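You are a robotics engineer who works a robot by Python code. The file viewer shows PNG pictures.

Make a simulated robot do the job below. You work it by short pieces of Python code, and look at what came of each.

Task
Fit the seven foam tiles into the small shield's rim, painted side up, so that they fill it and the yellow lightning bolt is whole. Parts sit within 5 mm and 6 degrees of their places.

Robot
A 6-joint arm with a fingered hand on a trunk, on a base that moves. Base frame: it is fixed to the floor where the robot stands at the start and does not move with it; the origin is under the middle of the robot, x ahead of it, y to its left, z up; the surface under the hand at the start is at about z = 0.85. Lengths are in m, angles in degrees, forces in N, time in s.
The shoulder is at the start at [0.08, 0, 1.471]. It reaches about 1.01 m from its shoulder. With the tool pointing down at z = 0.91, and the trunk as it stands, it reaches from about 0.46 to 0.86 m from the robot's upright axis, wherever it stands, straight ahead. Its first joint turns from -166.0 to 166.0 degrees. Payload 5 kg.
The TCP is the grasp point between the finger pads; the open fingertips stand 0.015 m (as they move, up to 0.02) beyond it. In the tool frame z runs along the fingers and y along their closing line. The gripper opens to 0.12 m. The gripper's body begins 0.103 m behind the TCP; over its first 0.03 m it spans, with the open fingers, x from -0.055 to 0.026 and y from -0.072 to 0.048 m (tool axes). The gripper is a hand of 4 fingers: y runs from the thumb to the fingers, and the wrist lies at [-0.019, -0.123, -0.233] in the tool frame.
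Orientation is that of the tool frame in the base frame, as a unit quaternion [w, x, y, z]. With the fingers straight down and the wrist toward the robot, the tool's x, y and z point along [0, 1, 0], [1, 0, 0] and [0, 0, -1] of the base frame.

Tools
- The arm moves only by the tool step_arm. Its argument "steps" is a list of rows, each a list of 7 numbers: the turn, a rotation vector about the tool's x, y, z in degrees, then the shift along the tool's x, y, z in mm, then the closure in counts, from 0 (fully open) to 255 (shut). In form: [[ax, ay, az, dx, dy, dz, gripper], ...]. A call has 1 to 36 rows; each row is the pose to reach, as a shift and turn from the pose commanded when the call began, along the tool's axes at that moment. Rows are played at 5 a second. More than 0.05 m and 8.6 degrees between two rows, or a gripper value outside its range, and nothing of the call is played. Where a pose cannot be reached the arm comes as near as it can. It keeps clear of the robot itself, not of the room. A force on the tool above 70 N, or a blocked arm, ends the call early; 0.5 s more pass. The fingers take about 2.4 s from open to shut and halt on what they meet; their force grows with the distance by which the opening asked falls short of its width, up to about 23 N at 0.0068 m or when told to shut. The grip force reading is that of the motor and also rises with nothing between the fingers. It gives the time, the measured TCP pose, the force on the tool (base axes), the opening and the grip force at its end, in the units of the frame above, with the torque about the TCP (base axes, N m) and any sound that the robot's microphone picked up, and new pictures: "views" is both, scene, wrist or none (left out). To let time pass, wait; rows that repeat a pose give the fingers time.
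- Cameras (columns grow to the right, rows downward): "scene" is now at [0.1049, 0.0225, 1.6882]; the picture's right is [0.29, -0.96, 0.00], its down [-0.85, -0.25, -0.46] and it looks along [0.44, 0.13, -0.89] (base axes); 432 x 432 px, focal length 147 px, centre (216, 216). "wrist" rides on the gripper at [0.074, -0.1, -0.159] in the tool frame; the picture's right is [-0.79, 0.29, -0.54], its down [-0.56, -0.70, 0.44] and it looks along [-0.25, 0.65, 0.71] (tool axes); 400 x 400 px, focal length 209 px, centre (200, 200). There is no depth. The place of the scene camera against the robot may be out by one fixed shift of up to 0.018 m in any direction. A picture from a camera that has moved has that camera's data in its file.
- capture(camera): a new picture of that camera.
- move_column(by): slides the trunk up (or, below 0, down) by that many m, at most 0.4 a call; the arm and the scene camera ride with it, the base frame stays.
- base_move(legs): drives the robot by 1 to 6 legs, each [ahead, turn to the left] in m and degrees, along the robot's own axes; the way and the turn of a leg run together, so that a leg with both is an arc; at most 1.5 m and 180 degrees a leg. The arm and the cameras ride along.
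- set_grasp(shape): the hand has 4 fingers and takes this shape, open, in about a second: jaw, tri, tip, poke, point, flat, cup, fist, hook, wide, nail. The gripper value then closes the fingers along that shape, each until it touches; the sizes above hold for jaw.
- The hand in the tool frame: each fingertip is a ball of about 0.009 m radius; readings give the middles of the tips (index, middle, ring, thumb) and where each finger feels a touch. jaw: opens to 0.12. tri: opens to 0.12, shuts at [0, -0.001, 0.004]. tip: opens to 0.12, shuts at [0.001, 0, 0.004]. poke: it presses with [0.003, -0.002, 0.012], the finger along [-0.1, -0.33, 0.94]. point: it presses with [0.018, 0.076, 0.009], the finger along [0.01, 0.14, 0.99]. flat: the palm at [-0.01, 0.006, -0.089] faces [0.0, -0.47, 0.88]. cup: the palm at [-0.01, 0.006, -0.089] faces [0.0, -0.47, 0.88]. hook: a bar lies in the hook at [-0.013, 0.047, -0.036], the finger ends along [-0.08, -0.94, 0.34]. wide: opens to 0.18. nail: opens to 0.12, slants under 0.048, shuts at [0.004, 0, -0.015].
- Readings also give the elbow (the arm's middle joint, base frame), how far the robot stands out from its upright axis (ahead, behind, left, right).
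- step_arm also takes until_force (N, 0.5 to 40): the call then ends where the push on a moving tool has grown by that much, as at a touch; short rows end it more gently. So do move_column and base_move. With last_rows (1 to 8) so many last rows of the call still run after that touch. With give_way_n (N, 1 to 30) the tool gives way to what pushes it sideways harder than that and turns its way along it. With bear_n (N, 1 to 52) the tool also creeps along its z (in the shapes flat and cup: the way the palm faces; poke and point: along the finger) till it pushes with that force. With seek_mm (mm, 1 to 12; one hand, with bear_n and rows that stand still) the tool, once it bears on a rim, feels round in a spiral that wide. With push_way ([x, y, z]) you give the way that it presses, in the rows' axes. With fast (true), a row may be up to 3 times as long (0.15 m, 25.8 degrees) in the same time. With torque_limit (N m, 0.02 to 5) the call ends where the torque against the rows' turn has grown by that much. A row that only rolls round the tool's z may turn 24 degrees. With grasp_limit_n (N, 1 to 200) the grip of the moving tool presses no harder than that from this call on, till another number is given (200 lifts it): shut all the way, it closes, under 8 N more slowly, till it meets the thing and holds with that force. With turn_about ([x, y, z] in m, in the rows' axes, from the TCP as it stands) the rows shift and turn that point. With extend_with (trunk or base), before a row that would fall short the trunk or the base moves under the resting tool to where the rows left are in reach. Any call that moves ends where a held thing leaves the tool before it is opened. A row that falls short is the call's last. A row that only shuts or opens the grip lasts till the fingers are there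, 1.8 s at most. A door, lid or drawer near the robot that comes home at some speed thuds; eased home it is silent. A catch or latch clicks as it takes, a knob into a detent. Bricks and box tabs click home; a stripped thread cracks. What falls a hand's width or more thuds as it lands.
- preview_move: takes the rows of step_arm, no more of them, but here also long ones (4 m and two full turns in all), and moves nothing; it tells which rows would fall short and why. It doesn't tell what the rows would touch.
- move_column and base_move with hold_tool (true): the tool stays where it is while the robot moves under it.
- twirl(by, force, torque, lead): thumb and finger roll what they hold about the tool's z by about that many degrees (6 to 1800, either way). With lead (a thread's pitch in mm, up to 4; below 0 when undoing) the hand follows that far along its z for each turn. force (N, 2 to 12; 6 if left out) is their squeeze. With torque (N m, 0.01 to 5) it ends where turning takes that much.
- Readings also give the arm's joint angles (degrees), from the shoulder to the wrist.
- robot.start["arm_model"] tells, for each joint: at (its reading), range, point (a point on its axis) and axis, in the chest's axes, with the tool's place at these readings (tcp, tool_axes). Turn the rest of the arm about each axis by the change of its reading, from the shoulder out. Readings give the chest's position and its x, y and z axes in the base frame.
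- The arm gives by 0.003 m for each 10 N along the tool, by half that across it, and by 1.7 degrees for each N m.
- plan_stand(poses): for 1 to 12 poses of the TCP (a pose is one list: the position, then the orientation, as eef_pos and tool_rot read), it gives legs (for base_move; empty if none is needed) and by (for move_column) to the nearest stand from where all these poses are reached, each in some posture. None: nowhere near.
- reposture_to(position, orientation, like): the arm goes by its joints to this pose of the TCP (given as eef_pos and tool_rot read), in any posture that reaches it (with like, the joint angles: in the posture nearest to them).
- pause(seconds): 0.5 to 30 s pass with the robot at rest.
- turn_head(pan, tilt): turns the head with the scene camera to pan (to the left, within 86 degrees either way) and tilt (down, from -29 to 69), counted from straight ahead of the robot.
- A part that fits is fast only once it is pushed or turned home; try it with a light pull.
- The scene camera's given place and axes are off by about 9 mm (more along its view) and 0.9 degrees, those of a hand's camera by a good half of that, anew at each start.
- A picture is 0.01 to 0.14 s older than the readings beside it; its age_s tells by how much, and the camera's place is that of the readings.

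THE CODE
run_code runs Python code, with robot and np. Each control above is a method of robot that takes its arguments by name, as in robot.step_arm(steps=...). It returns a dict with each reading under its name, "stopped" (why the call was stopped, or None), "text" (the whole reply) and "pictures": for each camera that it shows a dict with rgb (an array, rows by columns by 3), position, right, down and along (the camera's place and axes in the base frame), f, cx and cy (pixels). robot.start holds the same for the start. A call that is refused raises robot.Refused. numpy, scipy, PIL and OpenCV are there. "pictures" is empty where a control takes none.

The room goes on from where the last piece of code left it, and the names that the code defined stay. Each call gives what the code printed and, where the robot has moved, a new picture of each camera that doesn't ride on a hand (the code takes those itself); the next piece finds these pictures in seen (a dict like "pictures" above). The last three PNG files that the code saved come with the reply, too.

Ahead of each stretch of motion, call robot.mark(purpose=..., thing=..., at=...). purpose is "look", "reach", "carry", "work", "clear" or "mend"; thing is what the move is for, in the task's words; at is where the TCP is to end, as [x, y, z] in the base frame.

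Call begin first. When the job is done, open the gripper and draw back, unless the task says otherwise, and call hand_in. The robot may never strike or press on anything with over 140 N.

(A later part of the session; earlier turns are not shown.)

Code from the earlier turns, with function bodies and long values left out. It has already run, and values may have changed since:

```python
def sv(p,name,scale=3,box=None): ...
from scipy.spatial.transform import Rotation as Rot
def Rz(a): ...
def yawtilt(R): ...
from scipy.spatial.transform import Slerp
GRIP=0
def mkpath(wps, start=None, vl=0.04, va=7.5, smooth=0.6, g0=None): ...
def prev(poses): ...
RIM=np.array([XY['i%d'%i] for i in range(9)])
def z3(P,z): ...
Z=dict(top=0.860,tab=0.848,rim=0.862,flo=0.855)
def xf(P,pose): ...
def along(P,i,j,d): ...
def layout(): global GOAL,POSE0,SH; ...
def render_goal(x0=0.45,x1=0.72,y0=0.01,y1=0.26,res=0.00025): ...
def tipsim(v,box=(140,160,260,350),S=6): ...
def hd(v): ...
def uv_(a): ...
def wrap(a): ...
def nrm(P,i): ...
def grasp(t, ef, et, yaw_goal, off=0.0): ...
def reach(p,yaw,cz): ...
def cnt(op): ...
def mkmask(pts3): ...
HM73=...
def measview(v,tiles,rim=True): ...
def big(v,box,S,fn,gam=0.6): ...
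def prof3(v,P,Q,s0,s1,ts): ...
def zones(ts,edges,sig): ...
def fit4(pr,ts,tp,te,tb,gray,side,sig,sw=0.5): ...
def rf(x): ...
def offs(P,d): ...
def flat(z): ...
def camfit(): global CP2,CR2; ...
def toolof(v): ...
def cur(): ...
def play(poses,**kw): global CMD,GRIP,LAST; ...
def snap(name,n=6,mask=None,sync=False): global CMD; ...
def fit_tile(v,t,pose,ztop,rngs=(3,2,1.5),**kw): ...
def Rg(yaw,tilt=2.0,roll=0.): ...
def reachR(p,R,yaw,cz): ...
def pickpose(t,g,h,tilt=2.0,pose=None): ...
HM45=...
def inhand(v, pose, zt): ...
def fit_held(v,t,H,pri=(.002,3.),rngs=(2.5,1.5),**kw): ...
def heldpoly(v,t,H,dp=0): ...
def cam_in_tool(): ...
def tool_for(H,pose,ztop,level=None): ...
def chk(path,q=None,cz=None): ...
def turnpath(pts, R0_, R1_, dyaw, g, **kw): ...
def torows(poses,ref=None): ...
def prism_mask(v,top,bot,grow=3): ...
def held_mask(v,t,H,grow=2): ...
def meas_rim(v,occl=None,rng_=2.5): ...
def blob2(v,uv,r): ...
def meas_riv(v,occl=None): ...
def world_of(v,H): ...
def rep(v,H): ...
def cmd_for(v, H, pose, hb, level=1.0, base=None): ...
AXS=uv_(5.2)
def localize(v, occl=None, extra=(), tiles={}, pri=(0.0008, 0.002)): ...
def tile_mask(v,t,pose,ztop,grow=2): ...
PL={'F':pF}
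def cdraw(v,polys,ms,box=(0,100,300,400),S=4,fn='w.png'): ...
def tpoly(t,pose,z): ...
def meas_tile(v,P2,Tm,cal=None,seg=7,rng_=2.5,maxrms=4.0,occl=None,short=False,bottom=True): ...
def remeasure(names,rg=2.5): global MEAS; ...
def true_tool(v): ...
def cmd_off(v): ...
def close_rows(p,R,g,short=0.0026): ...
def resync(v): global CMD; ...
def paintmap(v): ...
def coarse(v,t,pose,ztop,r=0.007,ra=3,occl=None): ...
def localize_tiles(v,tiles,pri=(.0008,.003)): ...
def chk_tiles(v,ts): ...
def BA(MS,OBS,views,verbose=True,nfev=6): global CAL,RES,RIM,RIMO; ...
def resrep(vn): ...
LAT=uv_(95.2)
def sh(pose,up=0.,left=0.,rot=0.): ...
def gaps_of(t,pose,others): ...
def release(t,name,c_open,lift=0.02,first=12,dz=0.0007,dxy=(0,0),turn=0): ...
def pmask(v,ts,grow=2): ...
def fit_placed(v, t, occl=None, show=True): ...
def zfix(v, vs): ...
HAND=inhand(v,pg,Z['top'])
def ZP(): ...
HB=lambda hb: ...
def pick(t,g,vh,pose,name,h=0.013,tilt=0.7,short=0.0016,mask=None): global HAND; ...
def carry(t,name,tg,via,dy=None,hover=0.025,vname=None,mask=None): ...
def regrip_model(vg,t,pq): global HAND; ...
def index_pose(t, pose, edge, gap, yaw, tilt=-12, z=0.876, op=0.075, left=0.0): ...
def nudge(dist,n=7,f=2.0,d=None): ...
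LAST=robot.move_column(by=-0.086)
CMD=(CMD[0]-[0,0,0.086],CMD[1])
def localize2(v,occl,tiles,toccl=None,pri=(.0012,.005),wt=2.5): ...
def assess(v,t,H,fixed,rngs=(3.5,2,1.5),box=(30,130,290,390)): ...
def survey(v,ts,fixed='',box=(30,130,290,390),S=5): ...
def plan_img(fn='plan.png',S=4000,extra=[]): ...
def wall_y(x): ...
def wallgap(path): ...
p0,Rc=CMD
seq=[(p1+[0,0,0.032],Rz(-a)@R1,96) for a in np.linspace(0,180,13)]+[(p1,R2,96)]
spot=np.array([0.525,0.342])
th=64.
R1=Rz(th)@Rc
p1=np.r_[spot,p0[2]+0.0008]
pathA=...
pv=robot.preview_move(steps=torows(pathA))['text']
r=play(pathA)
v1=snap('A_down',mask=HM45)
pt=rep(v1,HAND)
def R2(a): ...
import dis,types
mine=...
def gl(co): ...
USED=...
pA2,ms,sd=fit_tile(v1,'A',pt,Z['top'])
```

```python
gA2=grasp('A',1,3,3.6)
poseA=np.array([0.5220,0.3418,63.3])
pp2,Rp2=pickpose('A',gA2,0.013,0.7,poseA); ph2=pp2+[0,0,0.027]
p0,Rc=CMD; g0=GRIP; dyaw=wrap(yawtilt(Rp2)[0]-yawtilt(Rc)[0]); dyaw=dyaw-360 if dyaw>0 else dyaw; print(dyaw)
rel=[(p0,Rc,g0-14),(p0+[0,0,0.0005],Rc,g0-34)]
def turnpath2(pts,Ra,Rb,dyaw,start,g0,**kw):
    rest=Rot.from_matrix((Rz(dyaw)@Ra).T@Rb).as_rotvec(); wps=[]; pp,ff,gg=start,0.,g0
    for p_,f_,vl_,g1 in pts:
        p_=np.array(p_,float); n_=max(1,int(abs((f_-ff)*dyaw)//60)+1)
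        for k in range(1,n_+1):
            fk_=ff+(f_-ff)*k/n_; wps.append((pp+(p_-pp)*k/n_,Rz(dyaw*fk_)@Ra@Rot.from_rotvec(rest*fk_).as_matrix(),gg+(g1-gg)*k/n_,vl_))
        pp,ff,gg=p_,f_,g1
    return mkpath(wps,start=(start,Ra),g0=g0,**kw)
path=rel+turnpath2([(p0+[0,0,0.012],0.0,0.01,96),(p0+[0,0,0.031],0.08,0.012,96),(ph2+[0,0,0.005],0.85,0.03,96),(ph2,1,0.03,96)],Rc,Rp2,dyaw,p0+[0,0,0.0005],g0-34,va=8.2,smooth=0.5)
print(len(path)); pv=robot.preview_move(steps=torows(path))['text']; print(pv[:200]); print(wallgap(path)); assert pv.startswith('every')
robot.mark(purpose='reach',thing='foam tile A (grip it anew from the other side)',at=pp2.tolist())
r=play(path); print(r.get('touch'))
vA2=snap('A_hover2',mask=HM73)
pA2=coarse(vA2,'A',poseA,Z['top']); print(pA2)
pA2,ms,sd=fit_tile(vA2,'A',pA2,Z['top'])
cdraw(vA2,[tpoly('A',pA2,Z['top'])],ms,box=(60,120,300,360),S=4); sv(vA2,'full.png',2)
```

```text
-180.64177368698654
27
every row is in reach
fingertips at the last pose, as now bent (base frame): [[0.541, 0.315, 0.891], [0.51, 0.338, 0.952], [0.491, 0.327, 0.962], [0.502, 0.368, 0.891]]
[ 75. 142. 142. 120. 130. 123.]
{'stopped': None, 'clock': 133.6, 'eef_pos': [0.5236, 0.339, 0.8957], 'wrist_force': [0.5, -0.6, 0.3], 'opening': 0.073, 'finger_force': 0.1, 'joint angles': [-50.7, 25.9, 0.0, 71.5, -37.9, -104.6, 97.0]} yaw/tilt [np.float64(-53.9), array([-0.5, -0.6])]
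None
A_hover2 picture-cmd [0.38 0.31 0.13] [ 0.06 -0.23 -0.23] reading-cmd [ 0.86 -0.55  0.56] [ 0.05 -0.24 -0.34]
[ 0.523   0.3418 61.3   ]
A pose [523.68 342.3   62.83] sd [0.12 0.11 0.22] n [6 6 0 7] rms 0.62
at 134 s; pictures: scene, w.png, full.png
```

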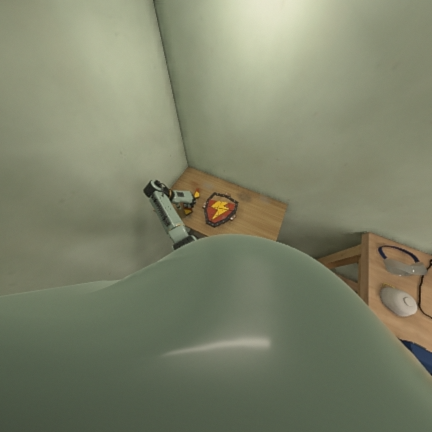

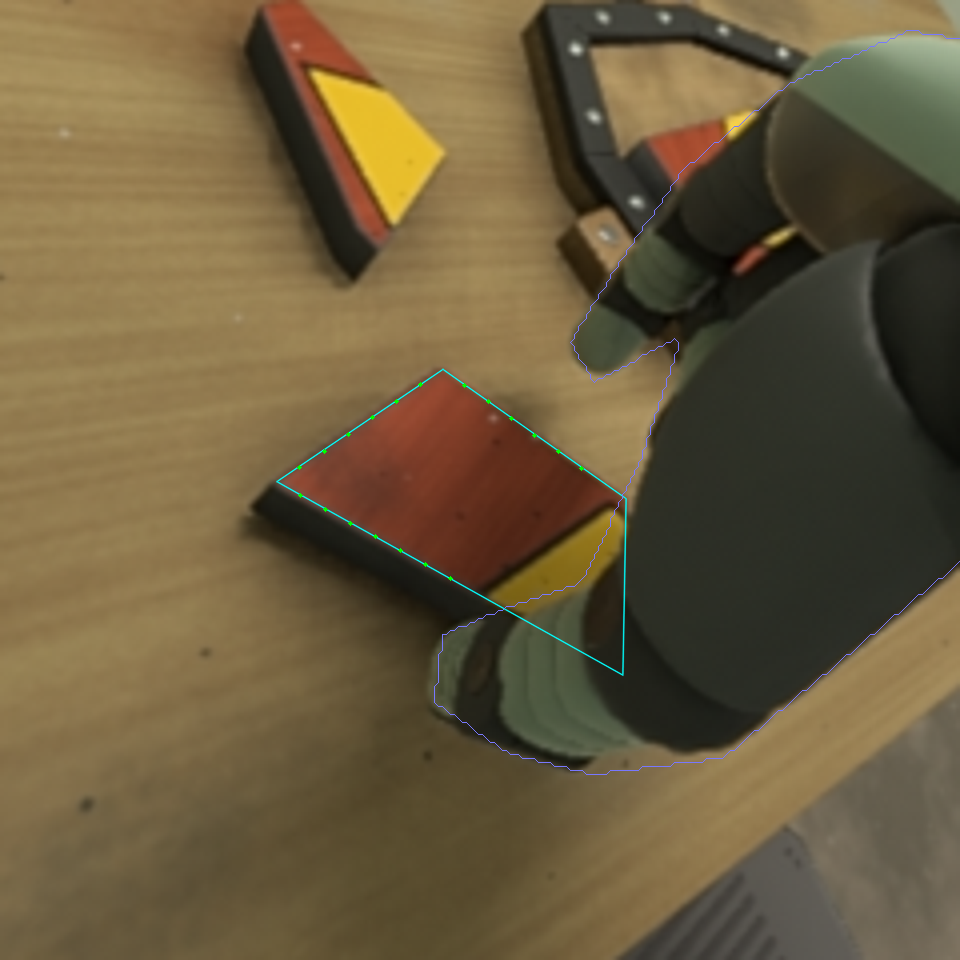

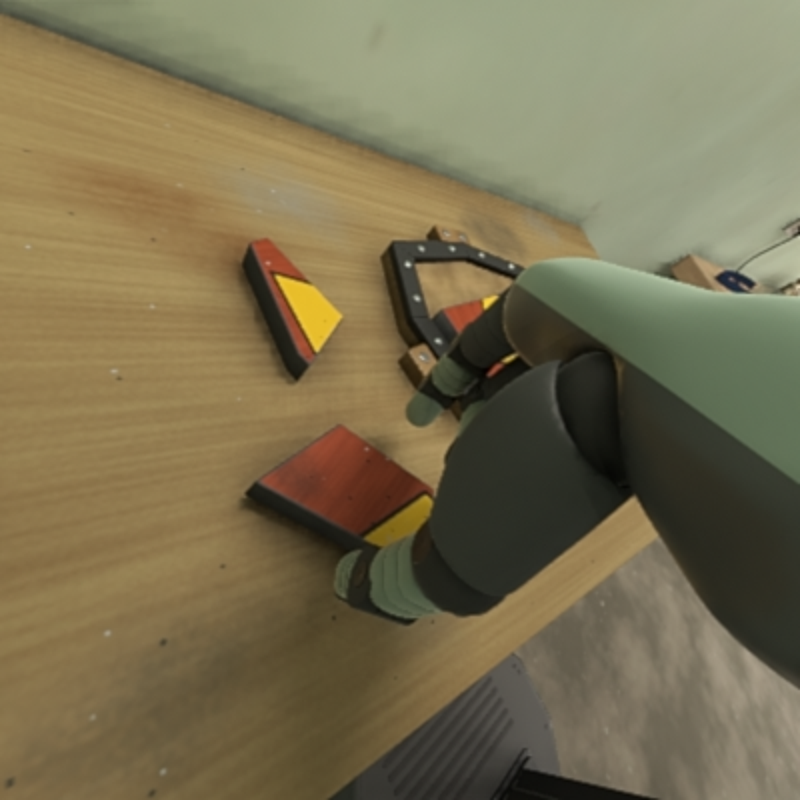

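```python
vg,pq=pick('A',gA2,vA2,pA2,'A_grip2',mask=HM45)
print(LAST['opening'],LAST['finger_force'],GRIP)
for up,left,rot in [(0,0,0),(-0.8,0,0),(-0.8,0.5,0),(-1.0,0.3,0.3),(-0.6,0,0.3)]:
    print(up,left,rot,end=' '); gaps_of('A',sh(GOAL['A'],up,left,rot),PL)
for up,left,rot in [(0,0,0),(-0.8,0,0),(-0.8,0.3,0)]:
    print(up,left,rot,end=' '); gaps_of('C',sh(GOAL['C'],up,left,rot),{**PL,'A':sh(GOAL['A'],-0.8,0.5,0)})
```

```text
{'stopped': None, 'clock': 134.8, 'eef_pos': [0.5248, 0.3408, 0.8678], 'wrist_force': [0.7, 0.3, -0.2], 'opening': 0.073, 'finger_force': 0.0, 'joint angles': [-50.6, 26.6, 0.0, 65.8, -37.1, -100.8, 100.3]} yaw/tilt [np.float64(-54.0), array([-0.5, -0.5])]
{'stopped': None, 'clock': 137.3, 'eef_pos': [0.523, 0.3395, 0.868], 'wrist_force': [-0.4, 0.5, -0.2], 'opening': 0.0483, 'finger_force': 2.7, 'joint angles': [-50.6, 26.4, 0.0, 65.9, -37.1, -100.8, 100.3]} yaw/tilt [np.float64(-54.0), array([-0.5, -0.5])]
[[0.0001, 0.0304, 0.0038], [-0.0127, -0.0053, -0.0613], [-0.0329, -0.0079, -0.0701], [-0.0003, -0.0337, 0.0023]] [[-0.0005, 0.0238, 0.004], None, None, [0.0004, -0.0257, 0.0022]]
A_grip2 picture-cmd [-0.2  -1.42 -1.34] [-0.03 -0.06 -0.17] reading-cmd [-1.03 -0.23  0.2 ] [ 0.02 -0.13  0.02]
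z fix 1.07
A pose [524.   340.06  63.62] sd [0.12 0.15 0.28] n [6 1 0 6] rms 0.46
0.0483 2.7 156
0 0 0 gaps {'A0-rim8': 1.1, 'A1-rim8': 1.2, 'A1-rim0': 1.5, 'A2-rim0': 0.8, 'B0-A': 3.0, 'B1-A': 2.4, 'E4-A': 2.9}
-0.8 0 0 gaps {'A0-rim8': 1.4, 'A1-rim8': 1.5, 'A1-rim0': 2.3, 'A2-rim0': 1.6, 'B0-A': 2.2, 'B1-A': 1.6, 'E4-A': 2.1}
-0.8 0.5 0 gaps {'A0-rim8': 1.0, 'A1-rim8': 1.0, 'A1-rim0': 2.3, 'A2-rim0': 1.6, 'B0-A': 2.2, 'B1-A': 1.6, 'E4-A': 2.1}
-1.0 0.3 0.3 gaps {'A0-rim8': 1.5, 'A1-rim8': 1.2, 'A1-rim0': 2.7, 'A2-rim0': 1.6, 'B0-A': 1.7, 'B1-A': 1.6, 'E4-A': 2.1}
-0.6 0 0.3 gaps {'A0-rim8': 1.6, 'A1-rim8': 1.3, 'A1-rim0': 2.2, 'A2-rim0': 1.2, 'B0-A': 2.1, 'B1-A': 2.0, 'E4-A': 2.5}
0 0 0 gaps {'C0-rim2': 1.1, 'C1-rim2': 1.1, 'C0-rim1': 1.9, 'C4-rim1': 0.8, 'C1-E': 3.1, 'C2-E': 2.5, 'C2-A': 1.9, 'C3-A': 1.6}
-0.8 0 0 gaps {'C0-rim2': 1.0, 'C1-rim2': 1.1, 'C0-rim1': 2.6, 'C4-rim1': 1.5, 'C1-E': 2.3, 'C2-E': 1.7, 'C2-A': 1.7, 'C3-A': 1.4}
-0.8 0.3 0 gaps {'C0-rim2': 1.3, 'C1-rim2': 1.4, 'C0-rim1': 2.8, 'C4-rim1': 1.6, 'C1-E': 2.3, 'C2-E': 1.7, 'C2-A': 1.4, 'C3-A': 1.1}
at 137 s; pictures: scene, w.png
```

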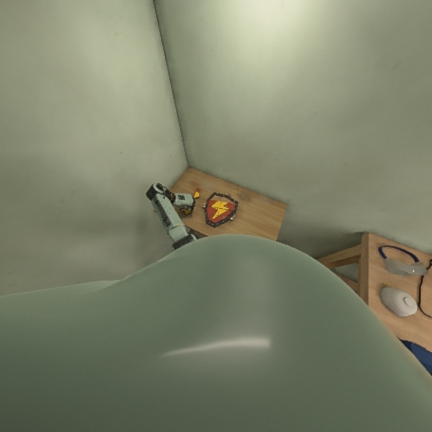

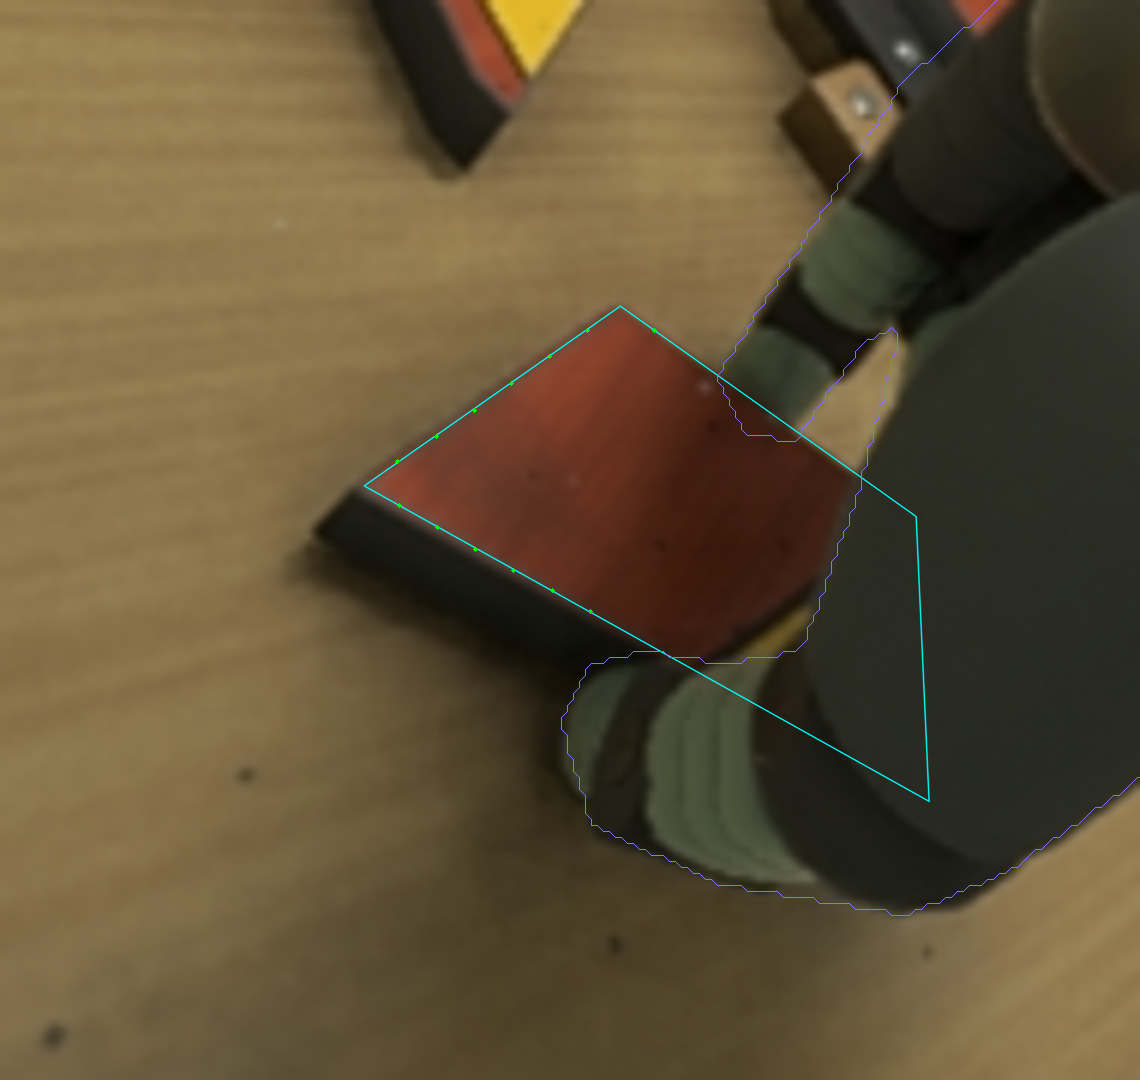

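```python
tgA=sh(GOAL['A'],-0.8,0.3,0.2)
p0=CMD[0]
vo=carry('A','foam tile A',tgA,[(p0+[0.001,-0.001,0.018],0,0.015),(p0+[0.025,-0.035,0.044],0.2,0.035),(np.array([0.625,0.205,0.913]),0.9,0.04)],hover=0.025)
HA,ptA=assess(vo,'A',HAND,'BDGF',box=(30,100,290,360))
```

```text
[0.64991452 0.17346309 0.90493083] (np.float64(2.8367252073660496), array([ 0.06780022, -0.75174245]))
11 every row is in reach
{'stopped': None, 'clock': 140.2, 'eef_pos': [0.6501, 0.1722, 0.9059], 'wrist_force': [0.3, 0.8, -0.3], 'opening': 0.0483, 'finger_force': 2.9, 'joint angles': [-18.3, 13.2, 0.0, 92.4, -10.0, -68.9, 16.0]} yaw/tilt [np.float64(2.8), array([ 0.2, -0.8])]
[[-0.0007, 0.0245, 0.0043], None, None, [-0.0001, -0.0246, 0.0022]]
A_over picture-cmd [ 1.12  0.13 -0.89] [ 0.1  -0.16  0.18] reading-cmd [ 0.19 -1.26  0.97] [ 0.11 -0.05  0.  ]
held shift [-0.19  0.14  0.02 -0.81 -0.14 -0.32] n [6 1 0 6] rms 0.39
dv [ 0.11 -0.41  0.3  -5.46  1.66 -4.03] n 0 8 2 {'B': 20, 'D': 25, 'G': 15, 'F': 0} rms 0.70
tile at [648.87 173.43 906.34] yaw 120.47 normal [-0.06  1.03] bottom over floor 25.9
gaps {'A0-rim8': 0.7, 'A1-rim8': 0.8, 'A1-rim0': 1.8, 'A2-rim0': 1.0, 'B0-A': 2.7, 'B1-A': 2.2, 'E4-A': 2.7}
at 140 s; pictures: scene, w.png
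```

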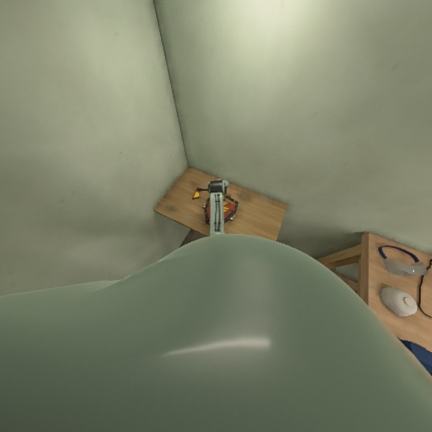

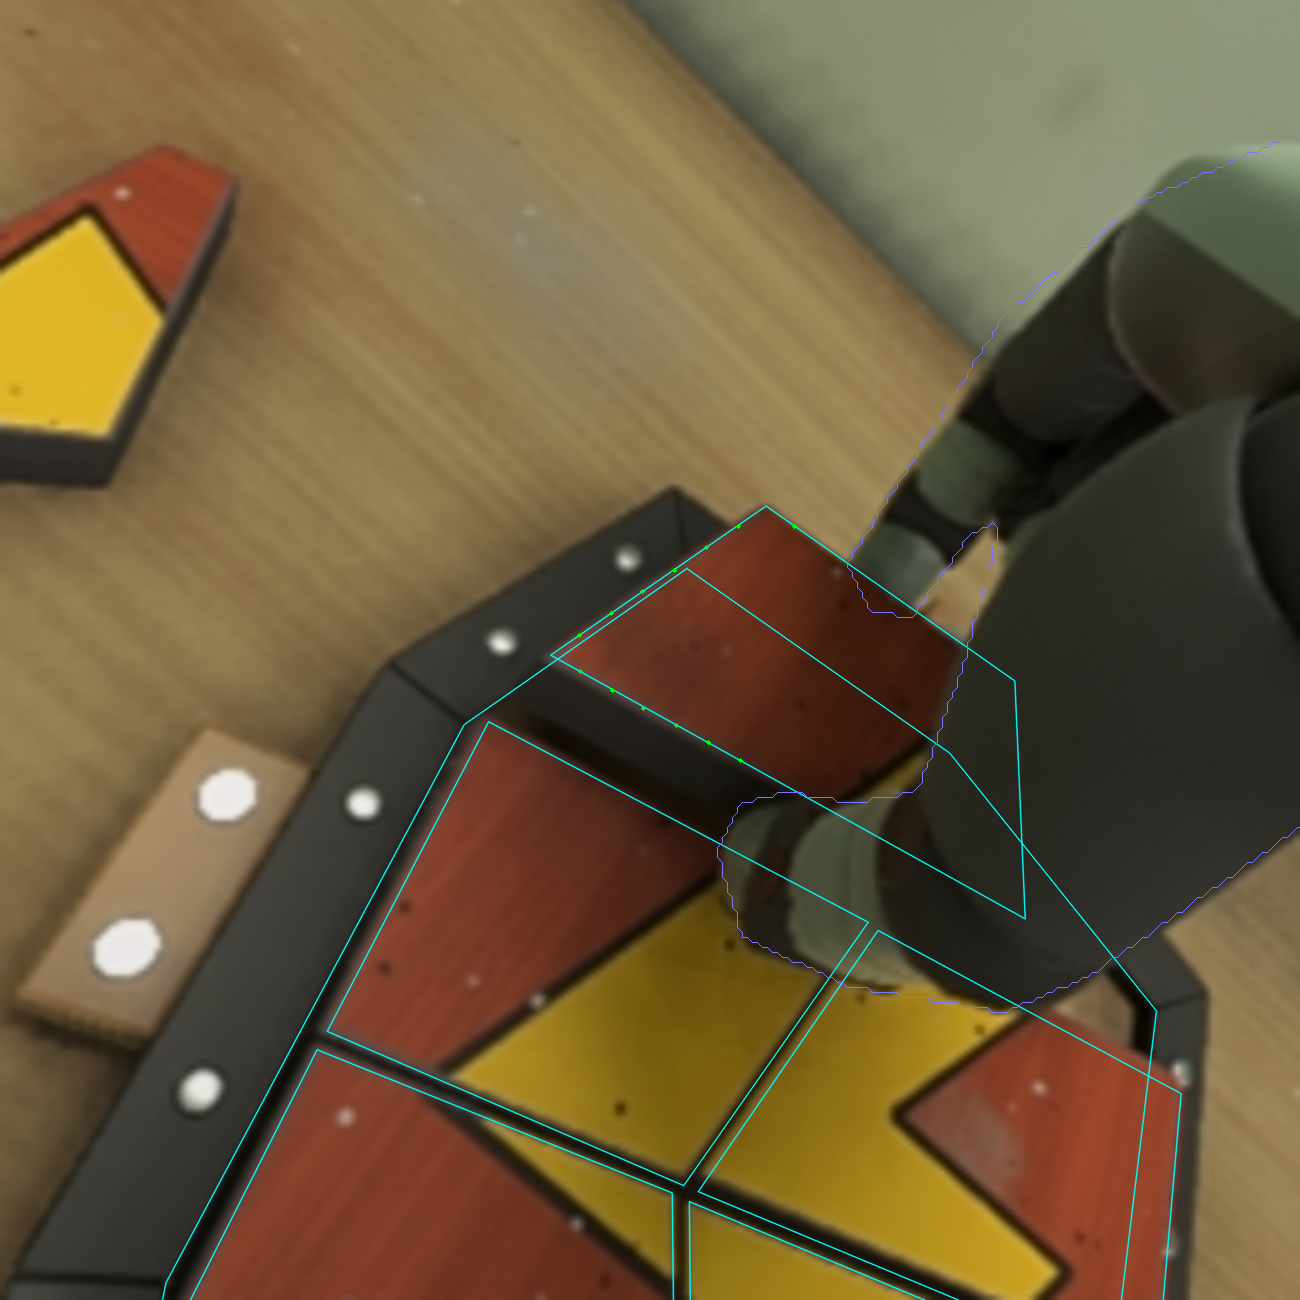

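```python
topm=prism_mask(vo,heldpoly(vo,'A',HA),heldpoly(vo,'A',HA,0.018),0)
e_={}
for t_ in 'EBGD':
    ps_,m2,sd=fit_placed(vo,t_,occl=topm); d_=ps_-GOAL[t_]; print('   off goal: up %.1f left %.1f rot %.1f'%(d_[:2]@AXS*1e3,d_[:2]@LAT*1e3,wrap(d_[2]))); e_[t_]=ps_
cdraw(vo,[tpoly(t_,e_[t_],ZP()) for t_ in e_]+[z3(RIM,Z['rim'])],[],box=(130,240,330,400),S=6)
gaps_of('A',ptA,e_)
```

```text
E pose [ 605.46  100.75 -110.22] sd [0.06 0.12 0.12] n [ 5  1 12  0  3] rms 0.76
   off goal: up 0.8 left 0.0 rot 0.1
B pose [598.28 184.34  -6.42] sd [0.06 0.06 0.15] n [5 5 9 9] rms 0.82
   off goal: up -0.9 left 0.5 rot 0.8
G pose [ 553.59  106.9  -169.01] sd [0.05 0.2  0.1 ] n [ 0  1 12  2] rms 0.35
   off goal: up -0.8 left 0.5 rot 0.1
D pose [542.77 176.47  -1.15] sd [0.06 0.04 0.14] n [7 7 0 4 7] rms 0.43
   off goal: up -1.1 left -0.3 rot 0.4
gaps {'A0-rim8': 0.7, 'A1-rim8': 0.8, 'A1-rim0': 1.8, 'A2-rim0': 1.0, 'B0-A': 2.3, 'B1-A': 0.8, 'E4-A': 0.2}
at 140 s; pictures: w.png
```

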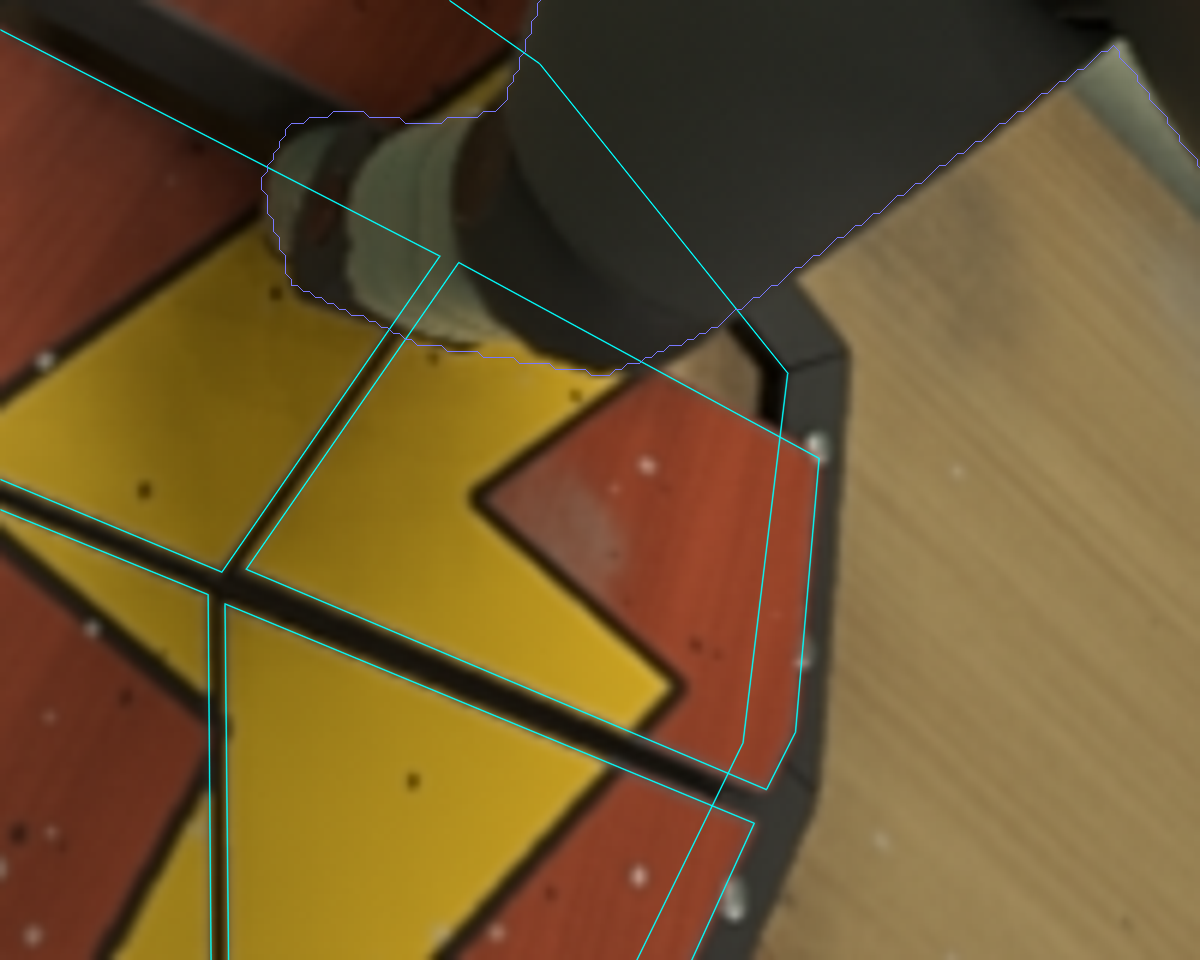

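```python
PL['E']=e_['E'].copy(); PL['B']=e_['B'].copy()
def rolled(pR,ang,piv):
    dR=Rot.from_rotvec(np.r_[AXS,0]*ang,degrees=True).as_matrix(); return piv+dR@(pR[0]-piv),dR@pR[1]
def cmdA(up,left,rot,hb,roll,v=None,H=None):
    v=vo if v is None else v; H=HA if H is None else H
    pose=sh(GOAL['A'],up,left,rot); pR=cmd_for(v,H,pose,hb)
    return rolled(pR,roll,pR[0]+[0,0,-0.004])
for u_ in (1.0,-2.6): gaps_of('A',sh(GOAL['A'],u_,0.3,0.1),PL)
P1=cmdA(1.1,0.3,0.1,0.0205,5.0); P1b=cmdA(1.0,0.3,0.1,0.0200,5.0); P2=cmdA(-2.6,0.3,0.1,0.0200,5.0)
print(CMD[0],P1[0],P2[0],yawtilt(P2[1]))
Pm=cmdA(1.1,0.3,0.1,0.0245,2.0)
path=[(Pm[0],Pm[1],GRIP)]+mkpath([(P1[0],P1[1],GRIP,0.003),(P1b[0],P1b[1],GRIP,0.0008),(P2[0],P2[1],GRIP,0.0012)],start=Pm,va=2.5,smooth=0.4)
print(len(path))
robot.mark(purpose='carry',thing='foam tile A (snug its neighbours on the way in)',at=P2[0].tolist())
r=play(path); print(r.get('touch'))
vp=snap('A_push',mask=HM45)
HA2,ms=fit_held(vp,'A',HA,pri=(.002,1.0),rngs=(3.5,2,1.5),short=True,bottom=False); hm=held_mask(vp,'A',HA2)
topm=prism_mask(vp,heldpoly(vp,'A',HA2),heldpoly(vp,'A',HA2,0.016),0)
localize2(vp,hm|pmask(vp,PL),'DG',topm); ptA=rep(vp,HA2)
def refit(v,ts,occl,start=None):
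    out={}
    for t_ in ts:
        ps_,m2,sd=fit_tile(v,t_,PL[t_] if not start or t_ not in start else start[t_],ZP(),rngs=(4,2.5,1.5),short=True,bottom=False,occl=occl); d_=ps_-GOAL[t_]
        print('   off goal: up %.1f left %.1f rot %.1f'%(d_[:2]@AXS*1e3,d_[:2]@LAT*1e3,wrap(d_[2]))); out[t_]=ps_
    return out
e_=refit(vp,'EBGD',topm,{'E':sh(PL['E'],-1.2)}); gaps_of('A',ptA,e_)
cdraw(vp,[heldpoly(vp,'A',HA2)]+[tpoly(t_,e_[t_],ZP()) for t_ in e_]+[z3(RIM,Z['rim'])],ms,box=(50,160,310,400),S=5)
```

```text
gaps {'A0-rim8': 0.5, 'A1-rim8': 0.5, 'A1-rim0': 0.6, 'A2-rim0': -0.3, 'B0-A': 3.5, 'B1-A': 2.1, 'E4-A': 1.5}
gaps {'A0-rim8': 2.0, 'A1-rim8': 1.9, 'A1-rim0': 4.1, 'A2-rim0': 3.3, 'B0-A': -0.1, 'B1-A': -1.5, 'E4-A': -2.1}
[0.64991452 0.17346309 0.90493083] [0.65130595 0.17301768 0.89947621] [0.64762118 0.17268234 0.89897621] (np.float64(2.8731080307591026), array([ 6.07985727, -0.23975395]))
7
{'stopped': None, 'clock': 141.8, 'eef_pos': [0.6475, 0.1732, 0.8985], 'wrist_force': [1.1, 0.1, 0.0], 'opening': 0.0481, 'finger_force': 3.1, 'joint angles': [-15.5, 11.9, 0.0, 92.3, -3.3, -66.3, 15.0]} yaw/tilt [np.float64(2.9), array([ 6.1, -0.4])]
[[0.0, 0.024, 0.0042], None, None, [0.0003, -0.0247, 0.003]]
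A_push picture-cmd [-0.36  0.56 -1.82] [ 0.07 -0.05 -0.1 ] reading-cmd [-0.12  0.52 -0.48] [ 0.01 -0.18  0.04]
held shift [ 0.04  0.02  0.02 -0.77 -0.14  0.44] n [6 1 0 6] rms 0.37
dv [ 1.92 -0.63  1.26 -3.2  -3.4   0.88] n 2 29 2 {'D': 25, 'G': 14} rms 1.37
tile at [646.95 173.9  900.09] yaw 120.79 normal [ 0.46 -4.6 ] bottom over floor 19.7
E pose [ 603.34  100.4  -110.06] sd [0.06 0.12 0.11] n [ 6  1 14  0  4] rms 0.79
   off goal: up -1.4 left -0.1 rot 0.2
B pose [597.98 184.1   -7.41] sd [0.06 0.06 0.17] n [0 5 9 8] rms 0.57
   off goal: up -1.2 left 0.3 rot -0.2
G pose [ 553.23  106.8  -169.18] sd [0.07 0.17 0.13] n [ 0  1 14  2] rms 0.27
   off goal: up -1.1 left 0.4 rot -0.0
D pose [542.69 176.9   -1.4 ] sd [0.07 0.05 0.17] n [7 4 0 4 7] rms 0.69
   off goal: up -1.1 left 0.1 rot 0.1
gaps {'A0-rim8': 1.1, 'A1-rim8': 0.9, 'A1-rim0': 3.9, 'A2-rim0': 2.7, 'B0-A': -0.2, 'B1-A': 0.2, 'E4-A': 0.8}
at 142 s; pictures: scene, w.png
```

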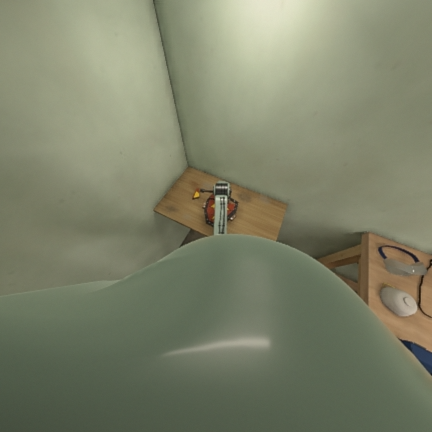

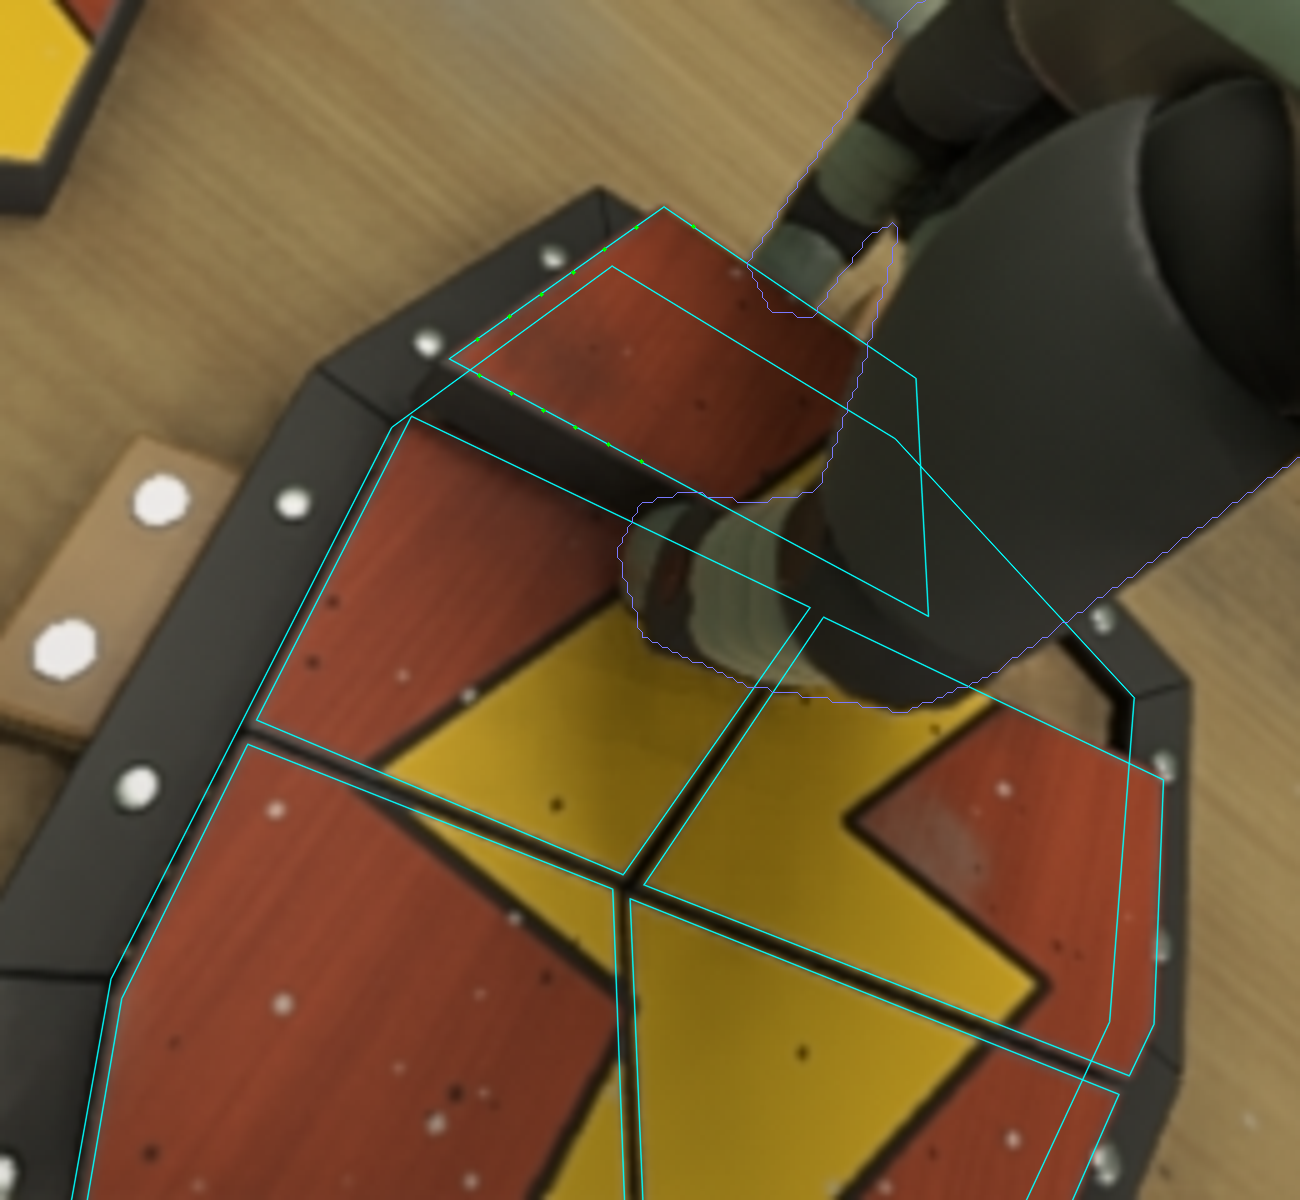

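```python
PL['E']=e_['E'].copy(); PL['B']=e_['B'].copy(); PL['G']=(PL['G']+e_['G'])/2; PL['D']=(PL['D']+e_['D'])/2
tgA=sh(GOAL['A'],-0.7,0.15,0.0); gaps_of('A',tgA,PL)
P3=cmd_for(vp,HA2,tgA,0.0194); print(CMD[0],P3[0],yawtilt(P3[1]))
p0,Rc=CMD; sl=Slerp([0,1],Rot.from_matrix([Rc,P3[1]]))
path=[(p0+(P3[0]-p0)*a_,sl(b_).as_matrix(),GRIP) for a_,b_ in ((0.5,0.2),(0.9,0.65),(1,1))]
robot.mark(purpose='carry',thing='foam tile A',at=P3[0].tolist())
r=play(path); print(r.get('touch'))
vq=snap('A_level',mask=HM45)
HA3,ptA=assess(vq,'A',HA2,'DG',box=(50,160,310,400))
topm=prism_mask(vq,heldpoly(vq,'A',HA3),heldpoly(vq,'A',HA3,0.016),0)
e_=refit(vq,'EB',topm); gaps_of('A',ptA,e_)
```

```text
gaps {'A0-rim8': 1.2, 'A1-rim8': 1.3, 'A1-rim0': 2.2, 'A2-rim0': 1.5, 'B0-A': 1.5, 'B1-A': 1.5, 'E4-A': 2.0}
[0.64762118 0.17268234 0.89897621] [0.64912666 0.17169434 0.89879466] (np.float64(2.5643683105443276), array([ 1.47435384, -0.71108658]))
{'stopped': None, 'clock': 142.6, 'eef_pos': [0.6484, 0.1727, 0.8996], 'wrist_force': [-0.2, 0.6, 0.0], 'opening': 0.0481, 'finger_force': 2.7, 'joint angles': [-17.6, 12.6, 0.0, 91.9, -8.7, -67.4, 16.3]} yaw/tilt [np.float64(2.5), array([ 1.6, -0.9])]
[[0.0, 0.0238, 0.0053], None, None, [-0.0002, -0.0254, 0.0028]]
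A_level picture-cmd [ 0.36  0.98 -0.89] [ 0.2  -0.26  0.01] reading-cmd [-0.73  1.01  0.81] [ 0.17 -0.22 -0.05]
held shift [ 0.36 -0.13  0.03 -0.14 -0.03 -0.33] n [6 1 0 6] rms 0.26
dv [ 1.38 -1.02  2.   -7.25 -7.53  2.65] n 0 12 2 {'D': 24, 'G': 15} rms 1.06
tile at [648.06 173.22 900.75] yaw 120.07 normal [ 0.06 -0.14] bottom over floor 20.3
gaps {'A0-rim8': 0.9, 'A1-rim8': 1.3, 'A1-rim0': 2.4, 'A2-rim0': 2.1, 'B0-A': 1.5, 'B1-A': 0.9, 'E4-A': 1.4}
E pose [ 603.34  100.17 -109.98] sd [0.06 0.13 0.12] n [ 5  1 13  0  4] rms 0.85
   off goal: up -1.4 left -0.3 rot 0.3
B pose [597.79 184.21  -7.41] sd [0.06 0.06 0.16] n [5 5 9 9] rms 0.68
   off goal: up -1.4 left 0.5 rot -0.2
gaps {'A0-rim8': 0.9, 'A1-rim8': 1.3, 'A1-rim0': 2.4, 'A2-rim0': 2.1, 'B0-A': 1.7, 'B1-A': 1.1, 'E4-A': 1.5}
at 143 s; pictures: scene, w.png
```

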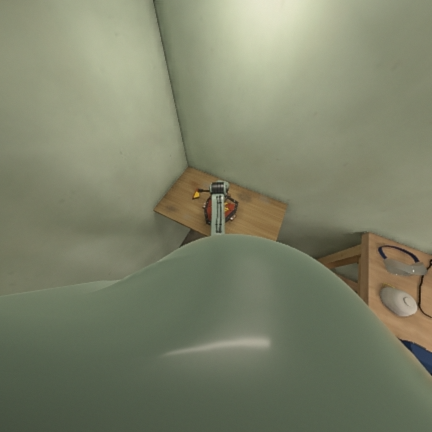

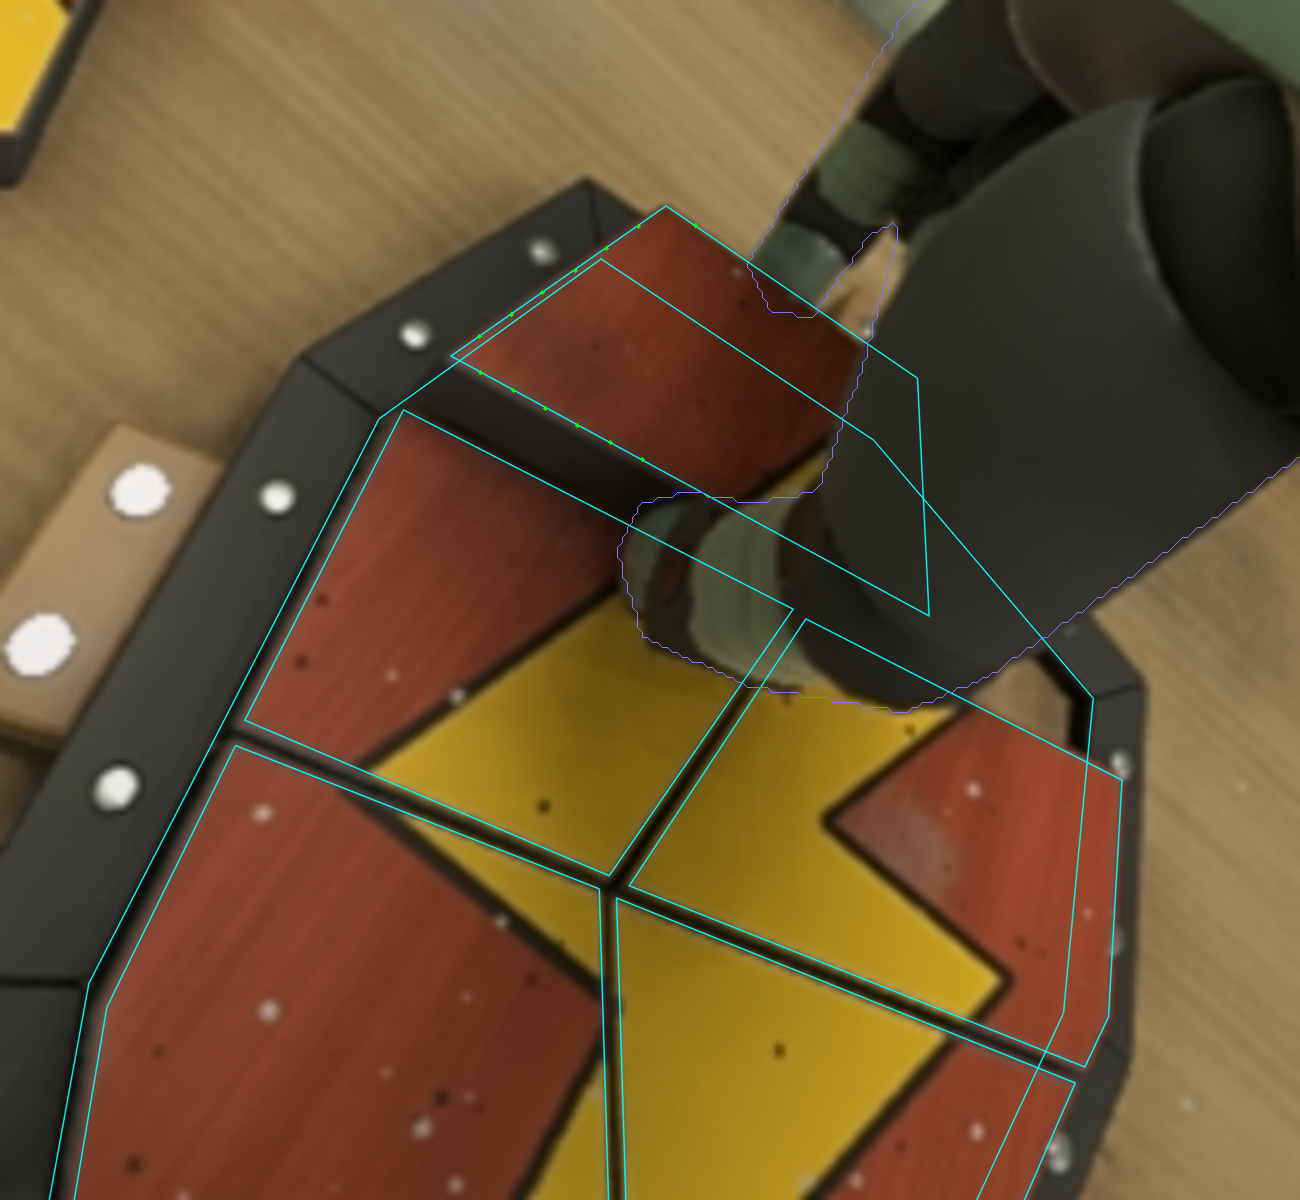

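```python
PL['E']=(PL['E']+e_['E'])/2; PL['B']=(PL['B']+e_['B'])/2
p0,Rc=CMD; g0=GRIP; q0=p0+np.r_[-0.00035*LAT+0.0001*AXS,-0.0006]; pl=q0+[0,0.0,0.024]
path=[(q0,Rc,g0),(q0+[0,0,0.0002],Rc,g0-12),(q0+[0,0,0.0005],Rc,g0-24)]+mkpath([(pl,Rc,96,0.009)],start=(q0+[0,0,0.0005],Rc),g0=g0-24,smooth=0.4)
robot.mark(purpose='clear',thing='foam tile A',at=pl.tolist())
r=play(path); print(r.get('touch'))
vr=snap('A_done',mask=HM73)
PL['A']=sh(GOAL['A'],-1.0,0.2,-0.3)
localize2(vr,pmask(vr,PL),'DG')
e_=refit(vr,'AEB',None); gaps_of('A',e_['A'],e_)
cdraw(vr,[tpoly(t_,e_[t_],ZP()) for t_ in e_]+[z3(RIM,Z['rim'])],[],box=(50,160,310,400),S=5); sv(vr,'full.png',2)
```

```text
{'stopped': None, 'clock': 145.2, 'eef_pos': [0.6492, 0.1704, 0.9215], 'wrist_force': [0.3, 0.2, 0.4], 'opening': 0.0717, 'finger_force': 0.0, 'joint angles': [-17.4, 13.1, 0.0, 95.1, -8.3, -71.0, 15.5]} yaw/tilt [np.float64(2.5), array([ 1.6, -0.9])]
None
A_done picture-cmd [ 0.33 -1.08 -0.93] [ 0.25 -0.28 -0.02] reading-cmd [-0.06 -0.95 -0.69] [ 0.17 -0.22 -0.05]
dv [ 0.44  0.18  0.92 -2.86 -2.44  2.03] n 0 19 3 {'D': 22, 'G': 11} rms 1.06
A pose [647.45 173.27 120.36] sd [0.16 0.15 0.31] n [6 6 0 0] rms 0.43
   off goal: up -1.7 left 0.5 rot -0.1
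E pose [ 603.31  100.37 -110.06] sd [0.08 0.12 0.17] n [ 5  1 12  0  1] rms 0.71
   off goal: up -1.4 left -0.1 rot 0.3
B pose [597.83 184.08  -7.58] sd [0.06 0.07 0.17] n [6 4 9 8] rms 0.39
   off goal: up -1.4 left 0.3 rot -0.4
gaps {'A0-rim8': 1.3, 'A1-rim8': 1.4, 'A1-rim0': 3.1, 'A2-rim0': 2.5, 'B0-A': 0.7, 'B1-A': 0.7, 'E4-A': 1.0}
at 145 s; pictures: scene, w.png, full.png
```

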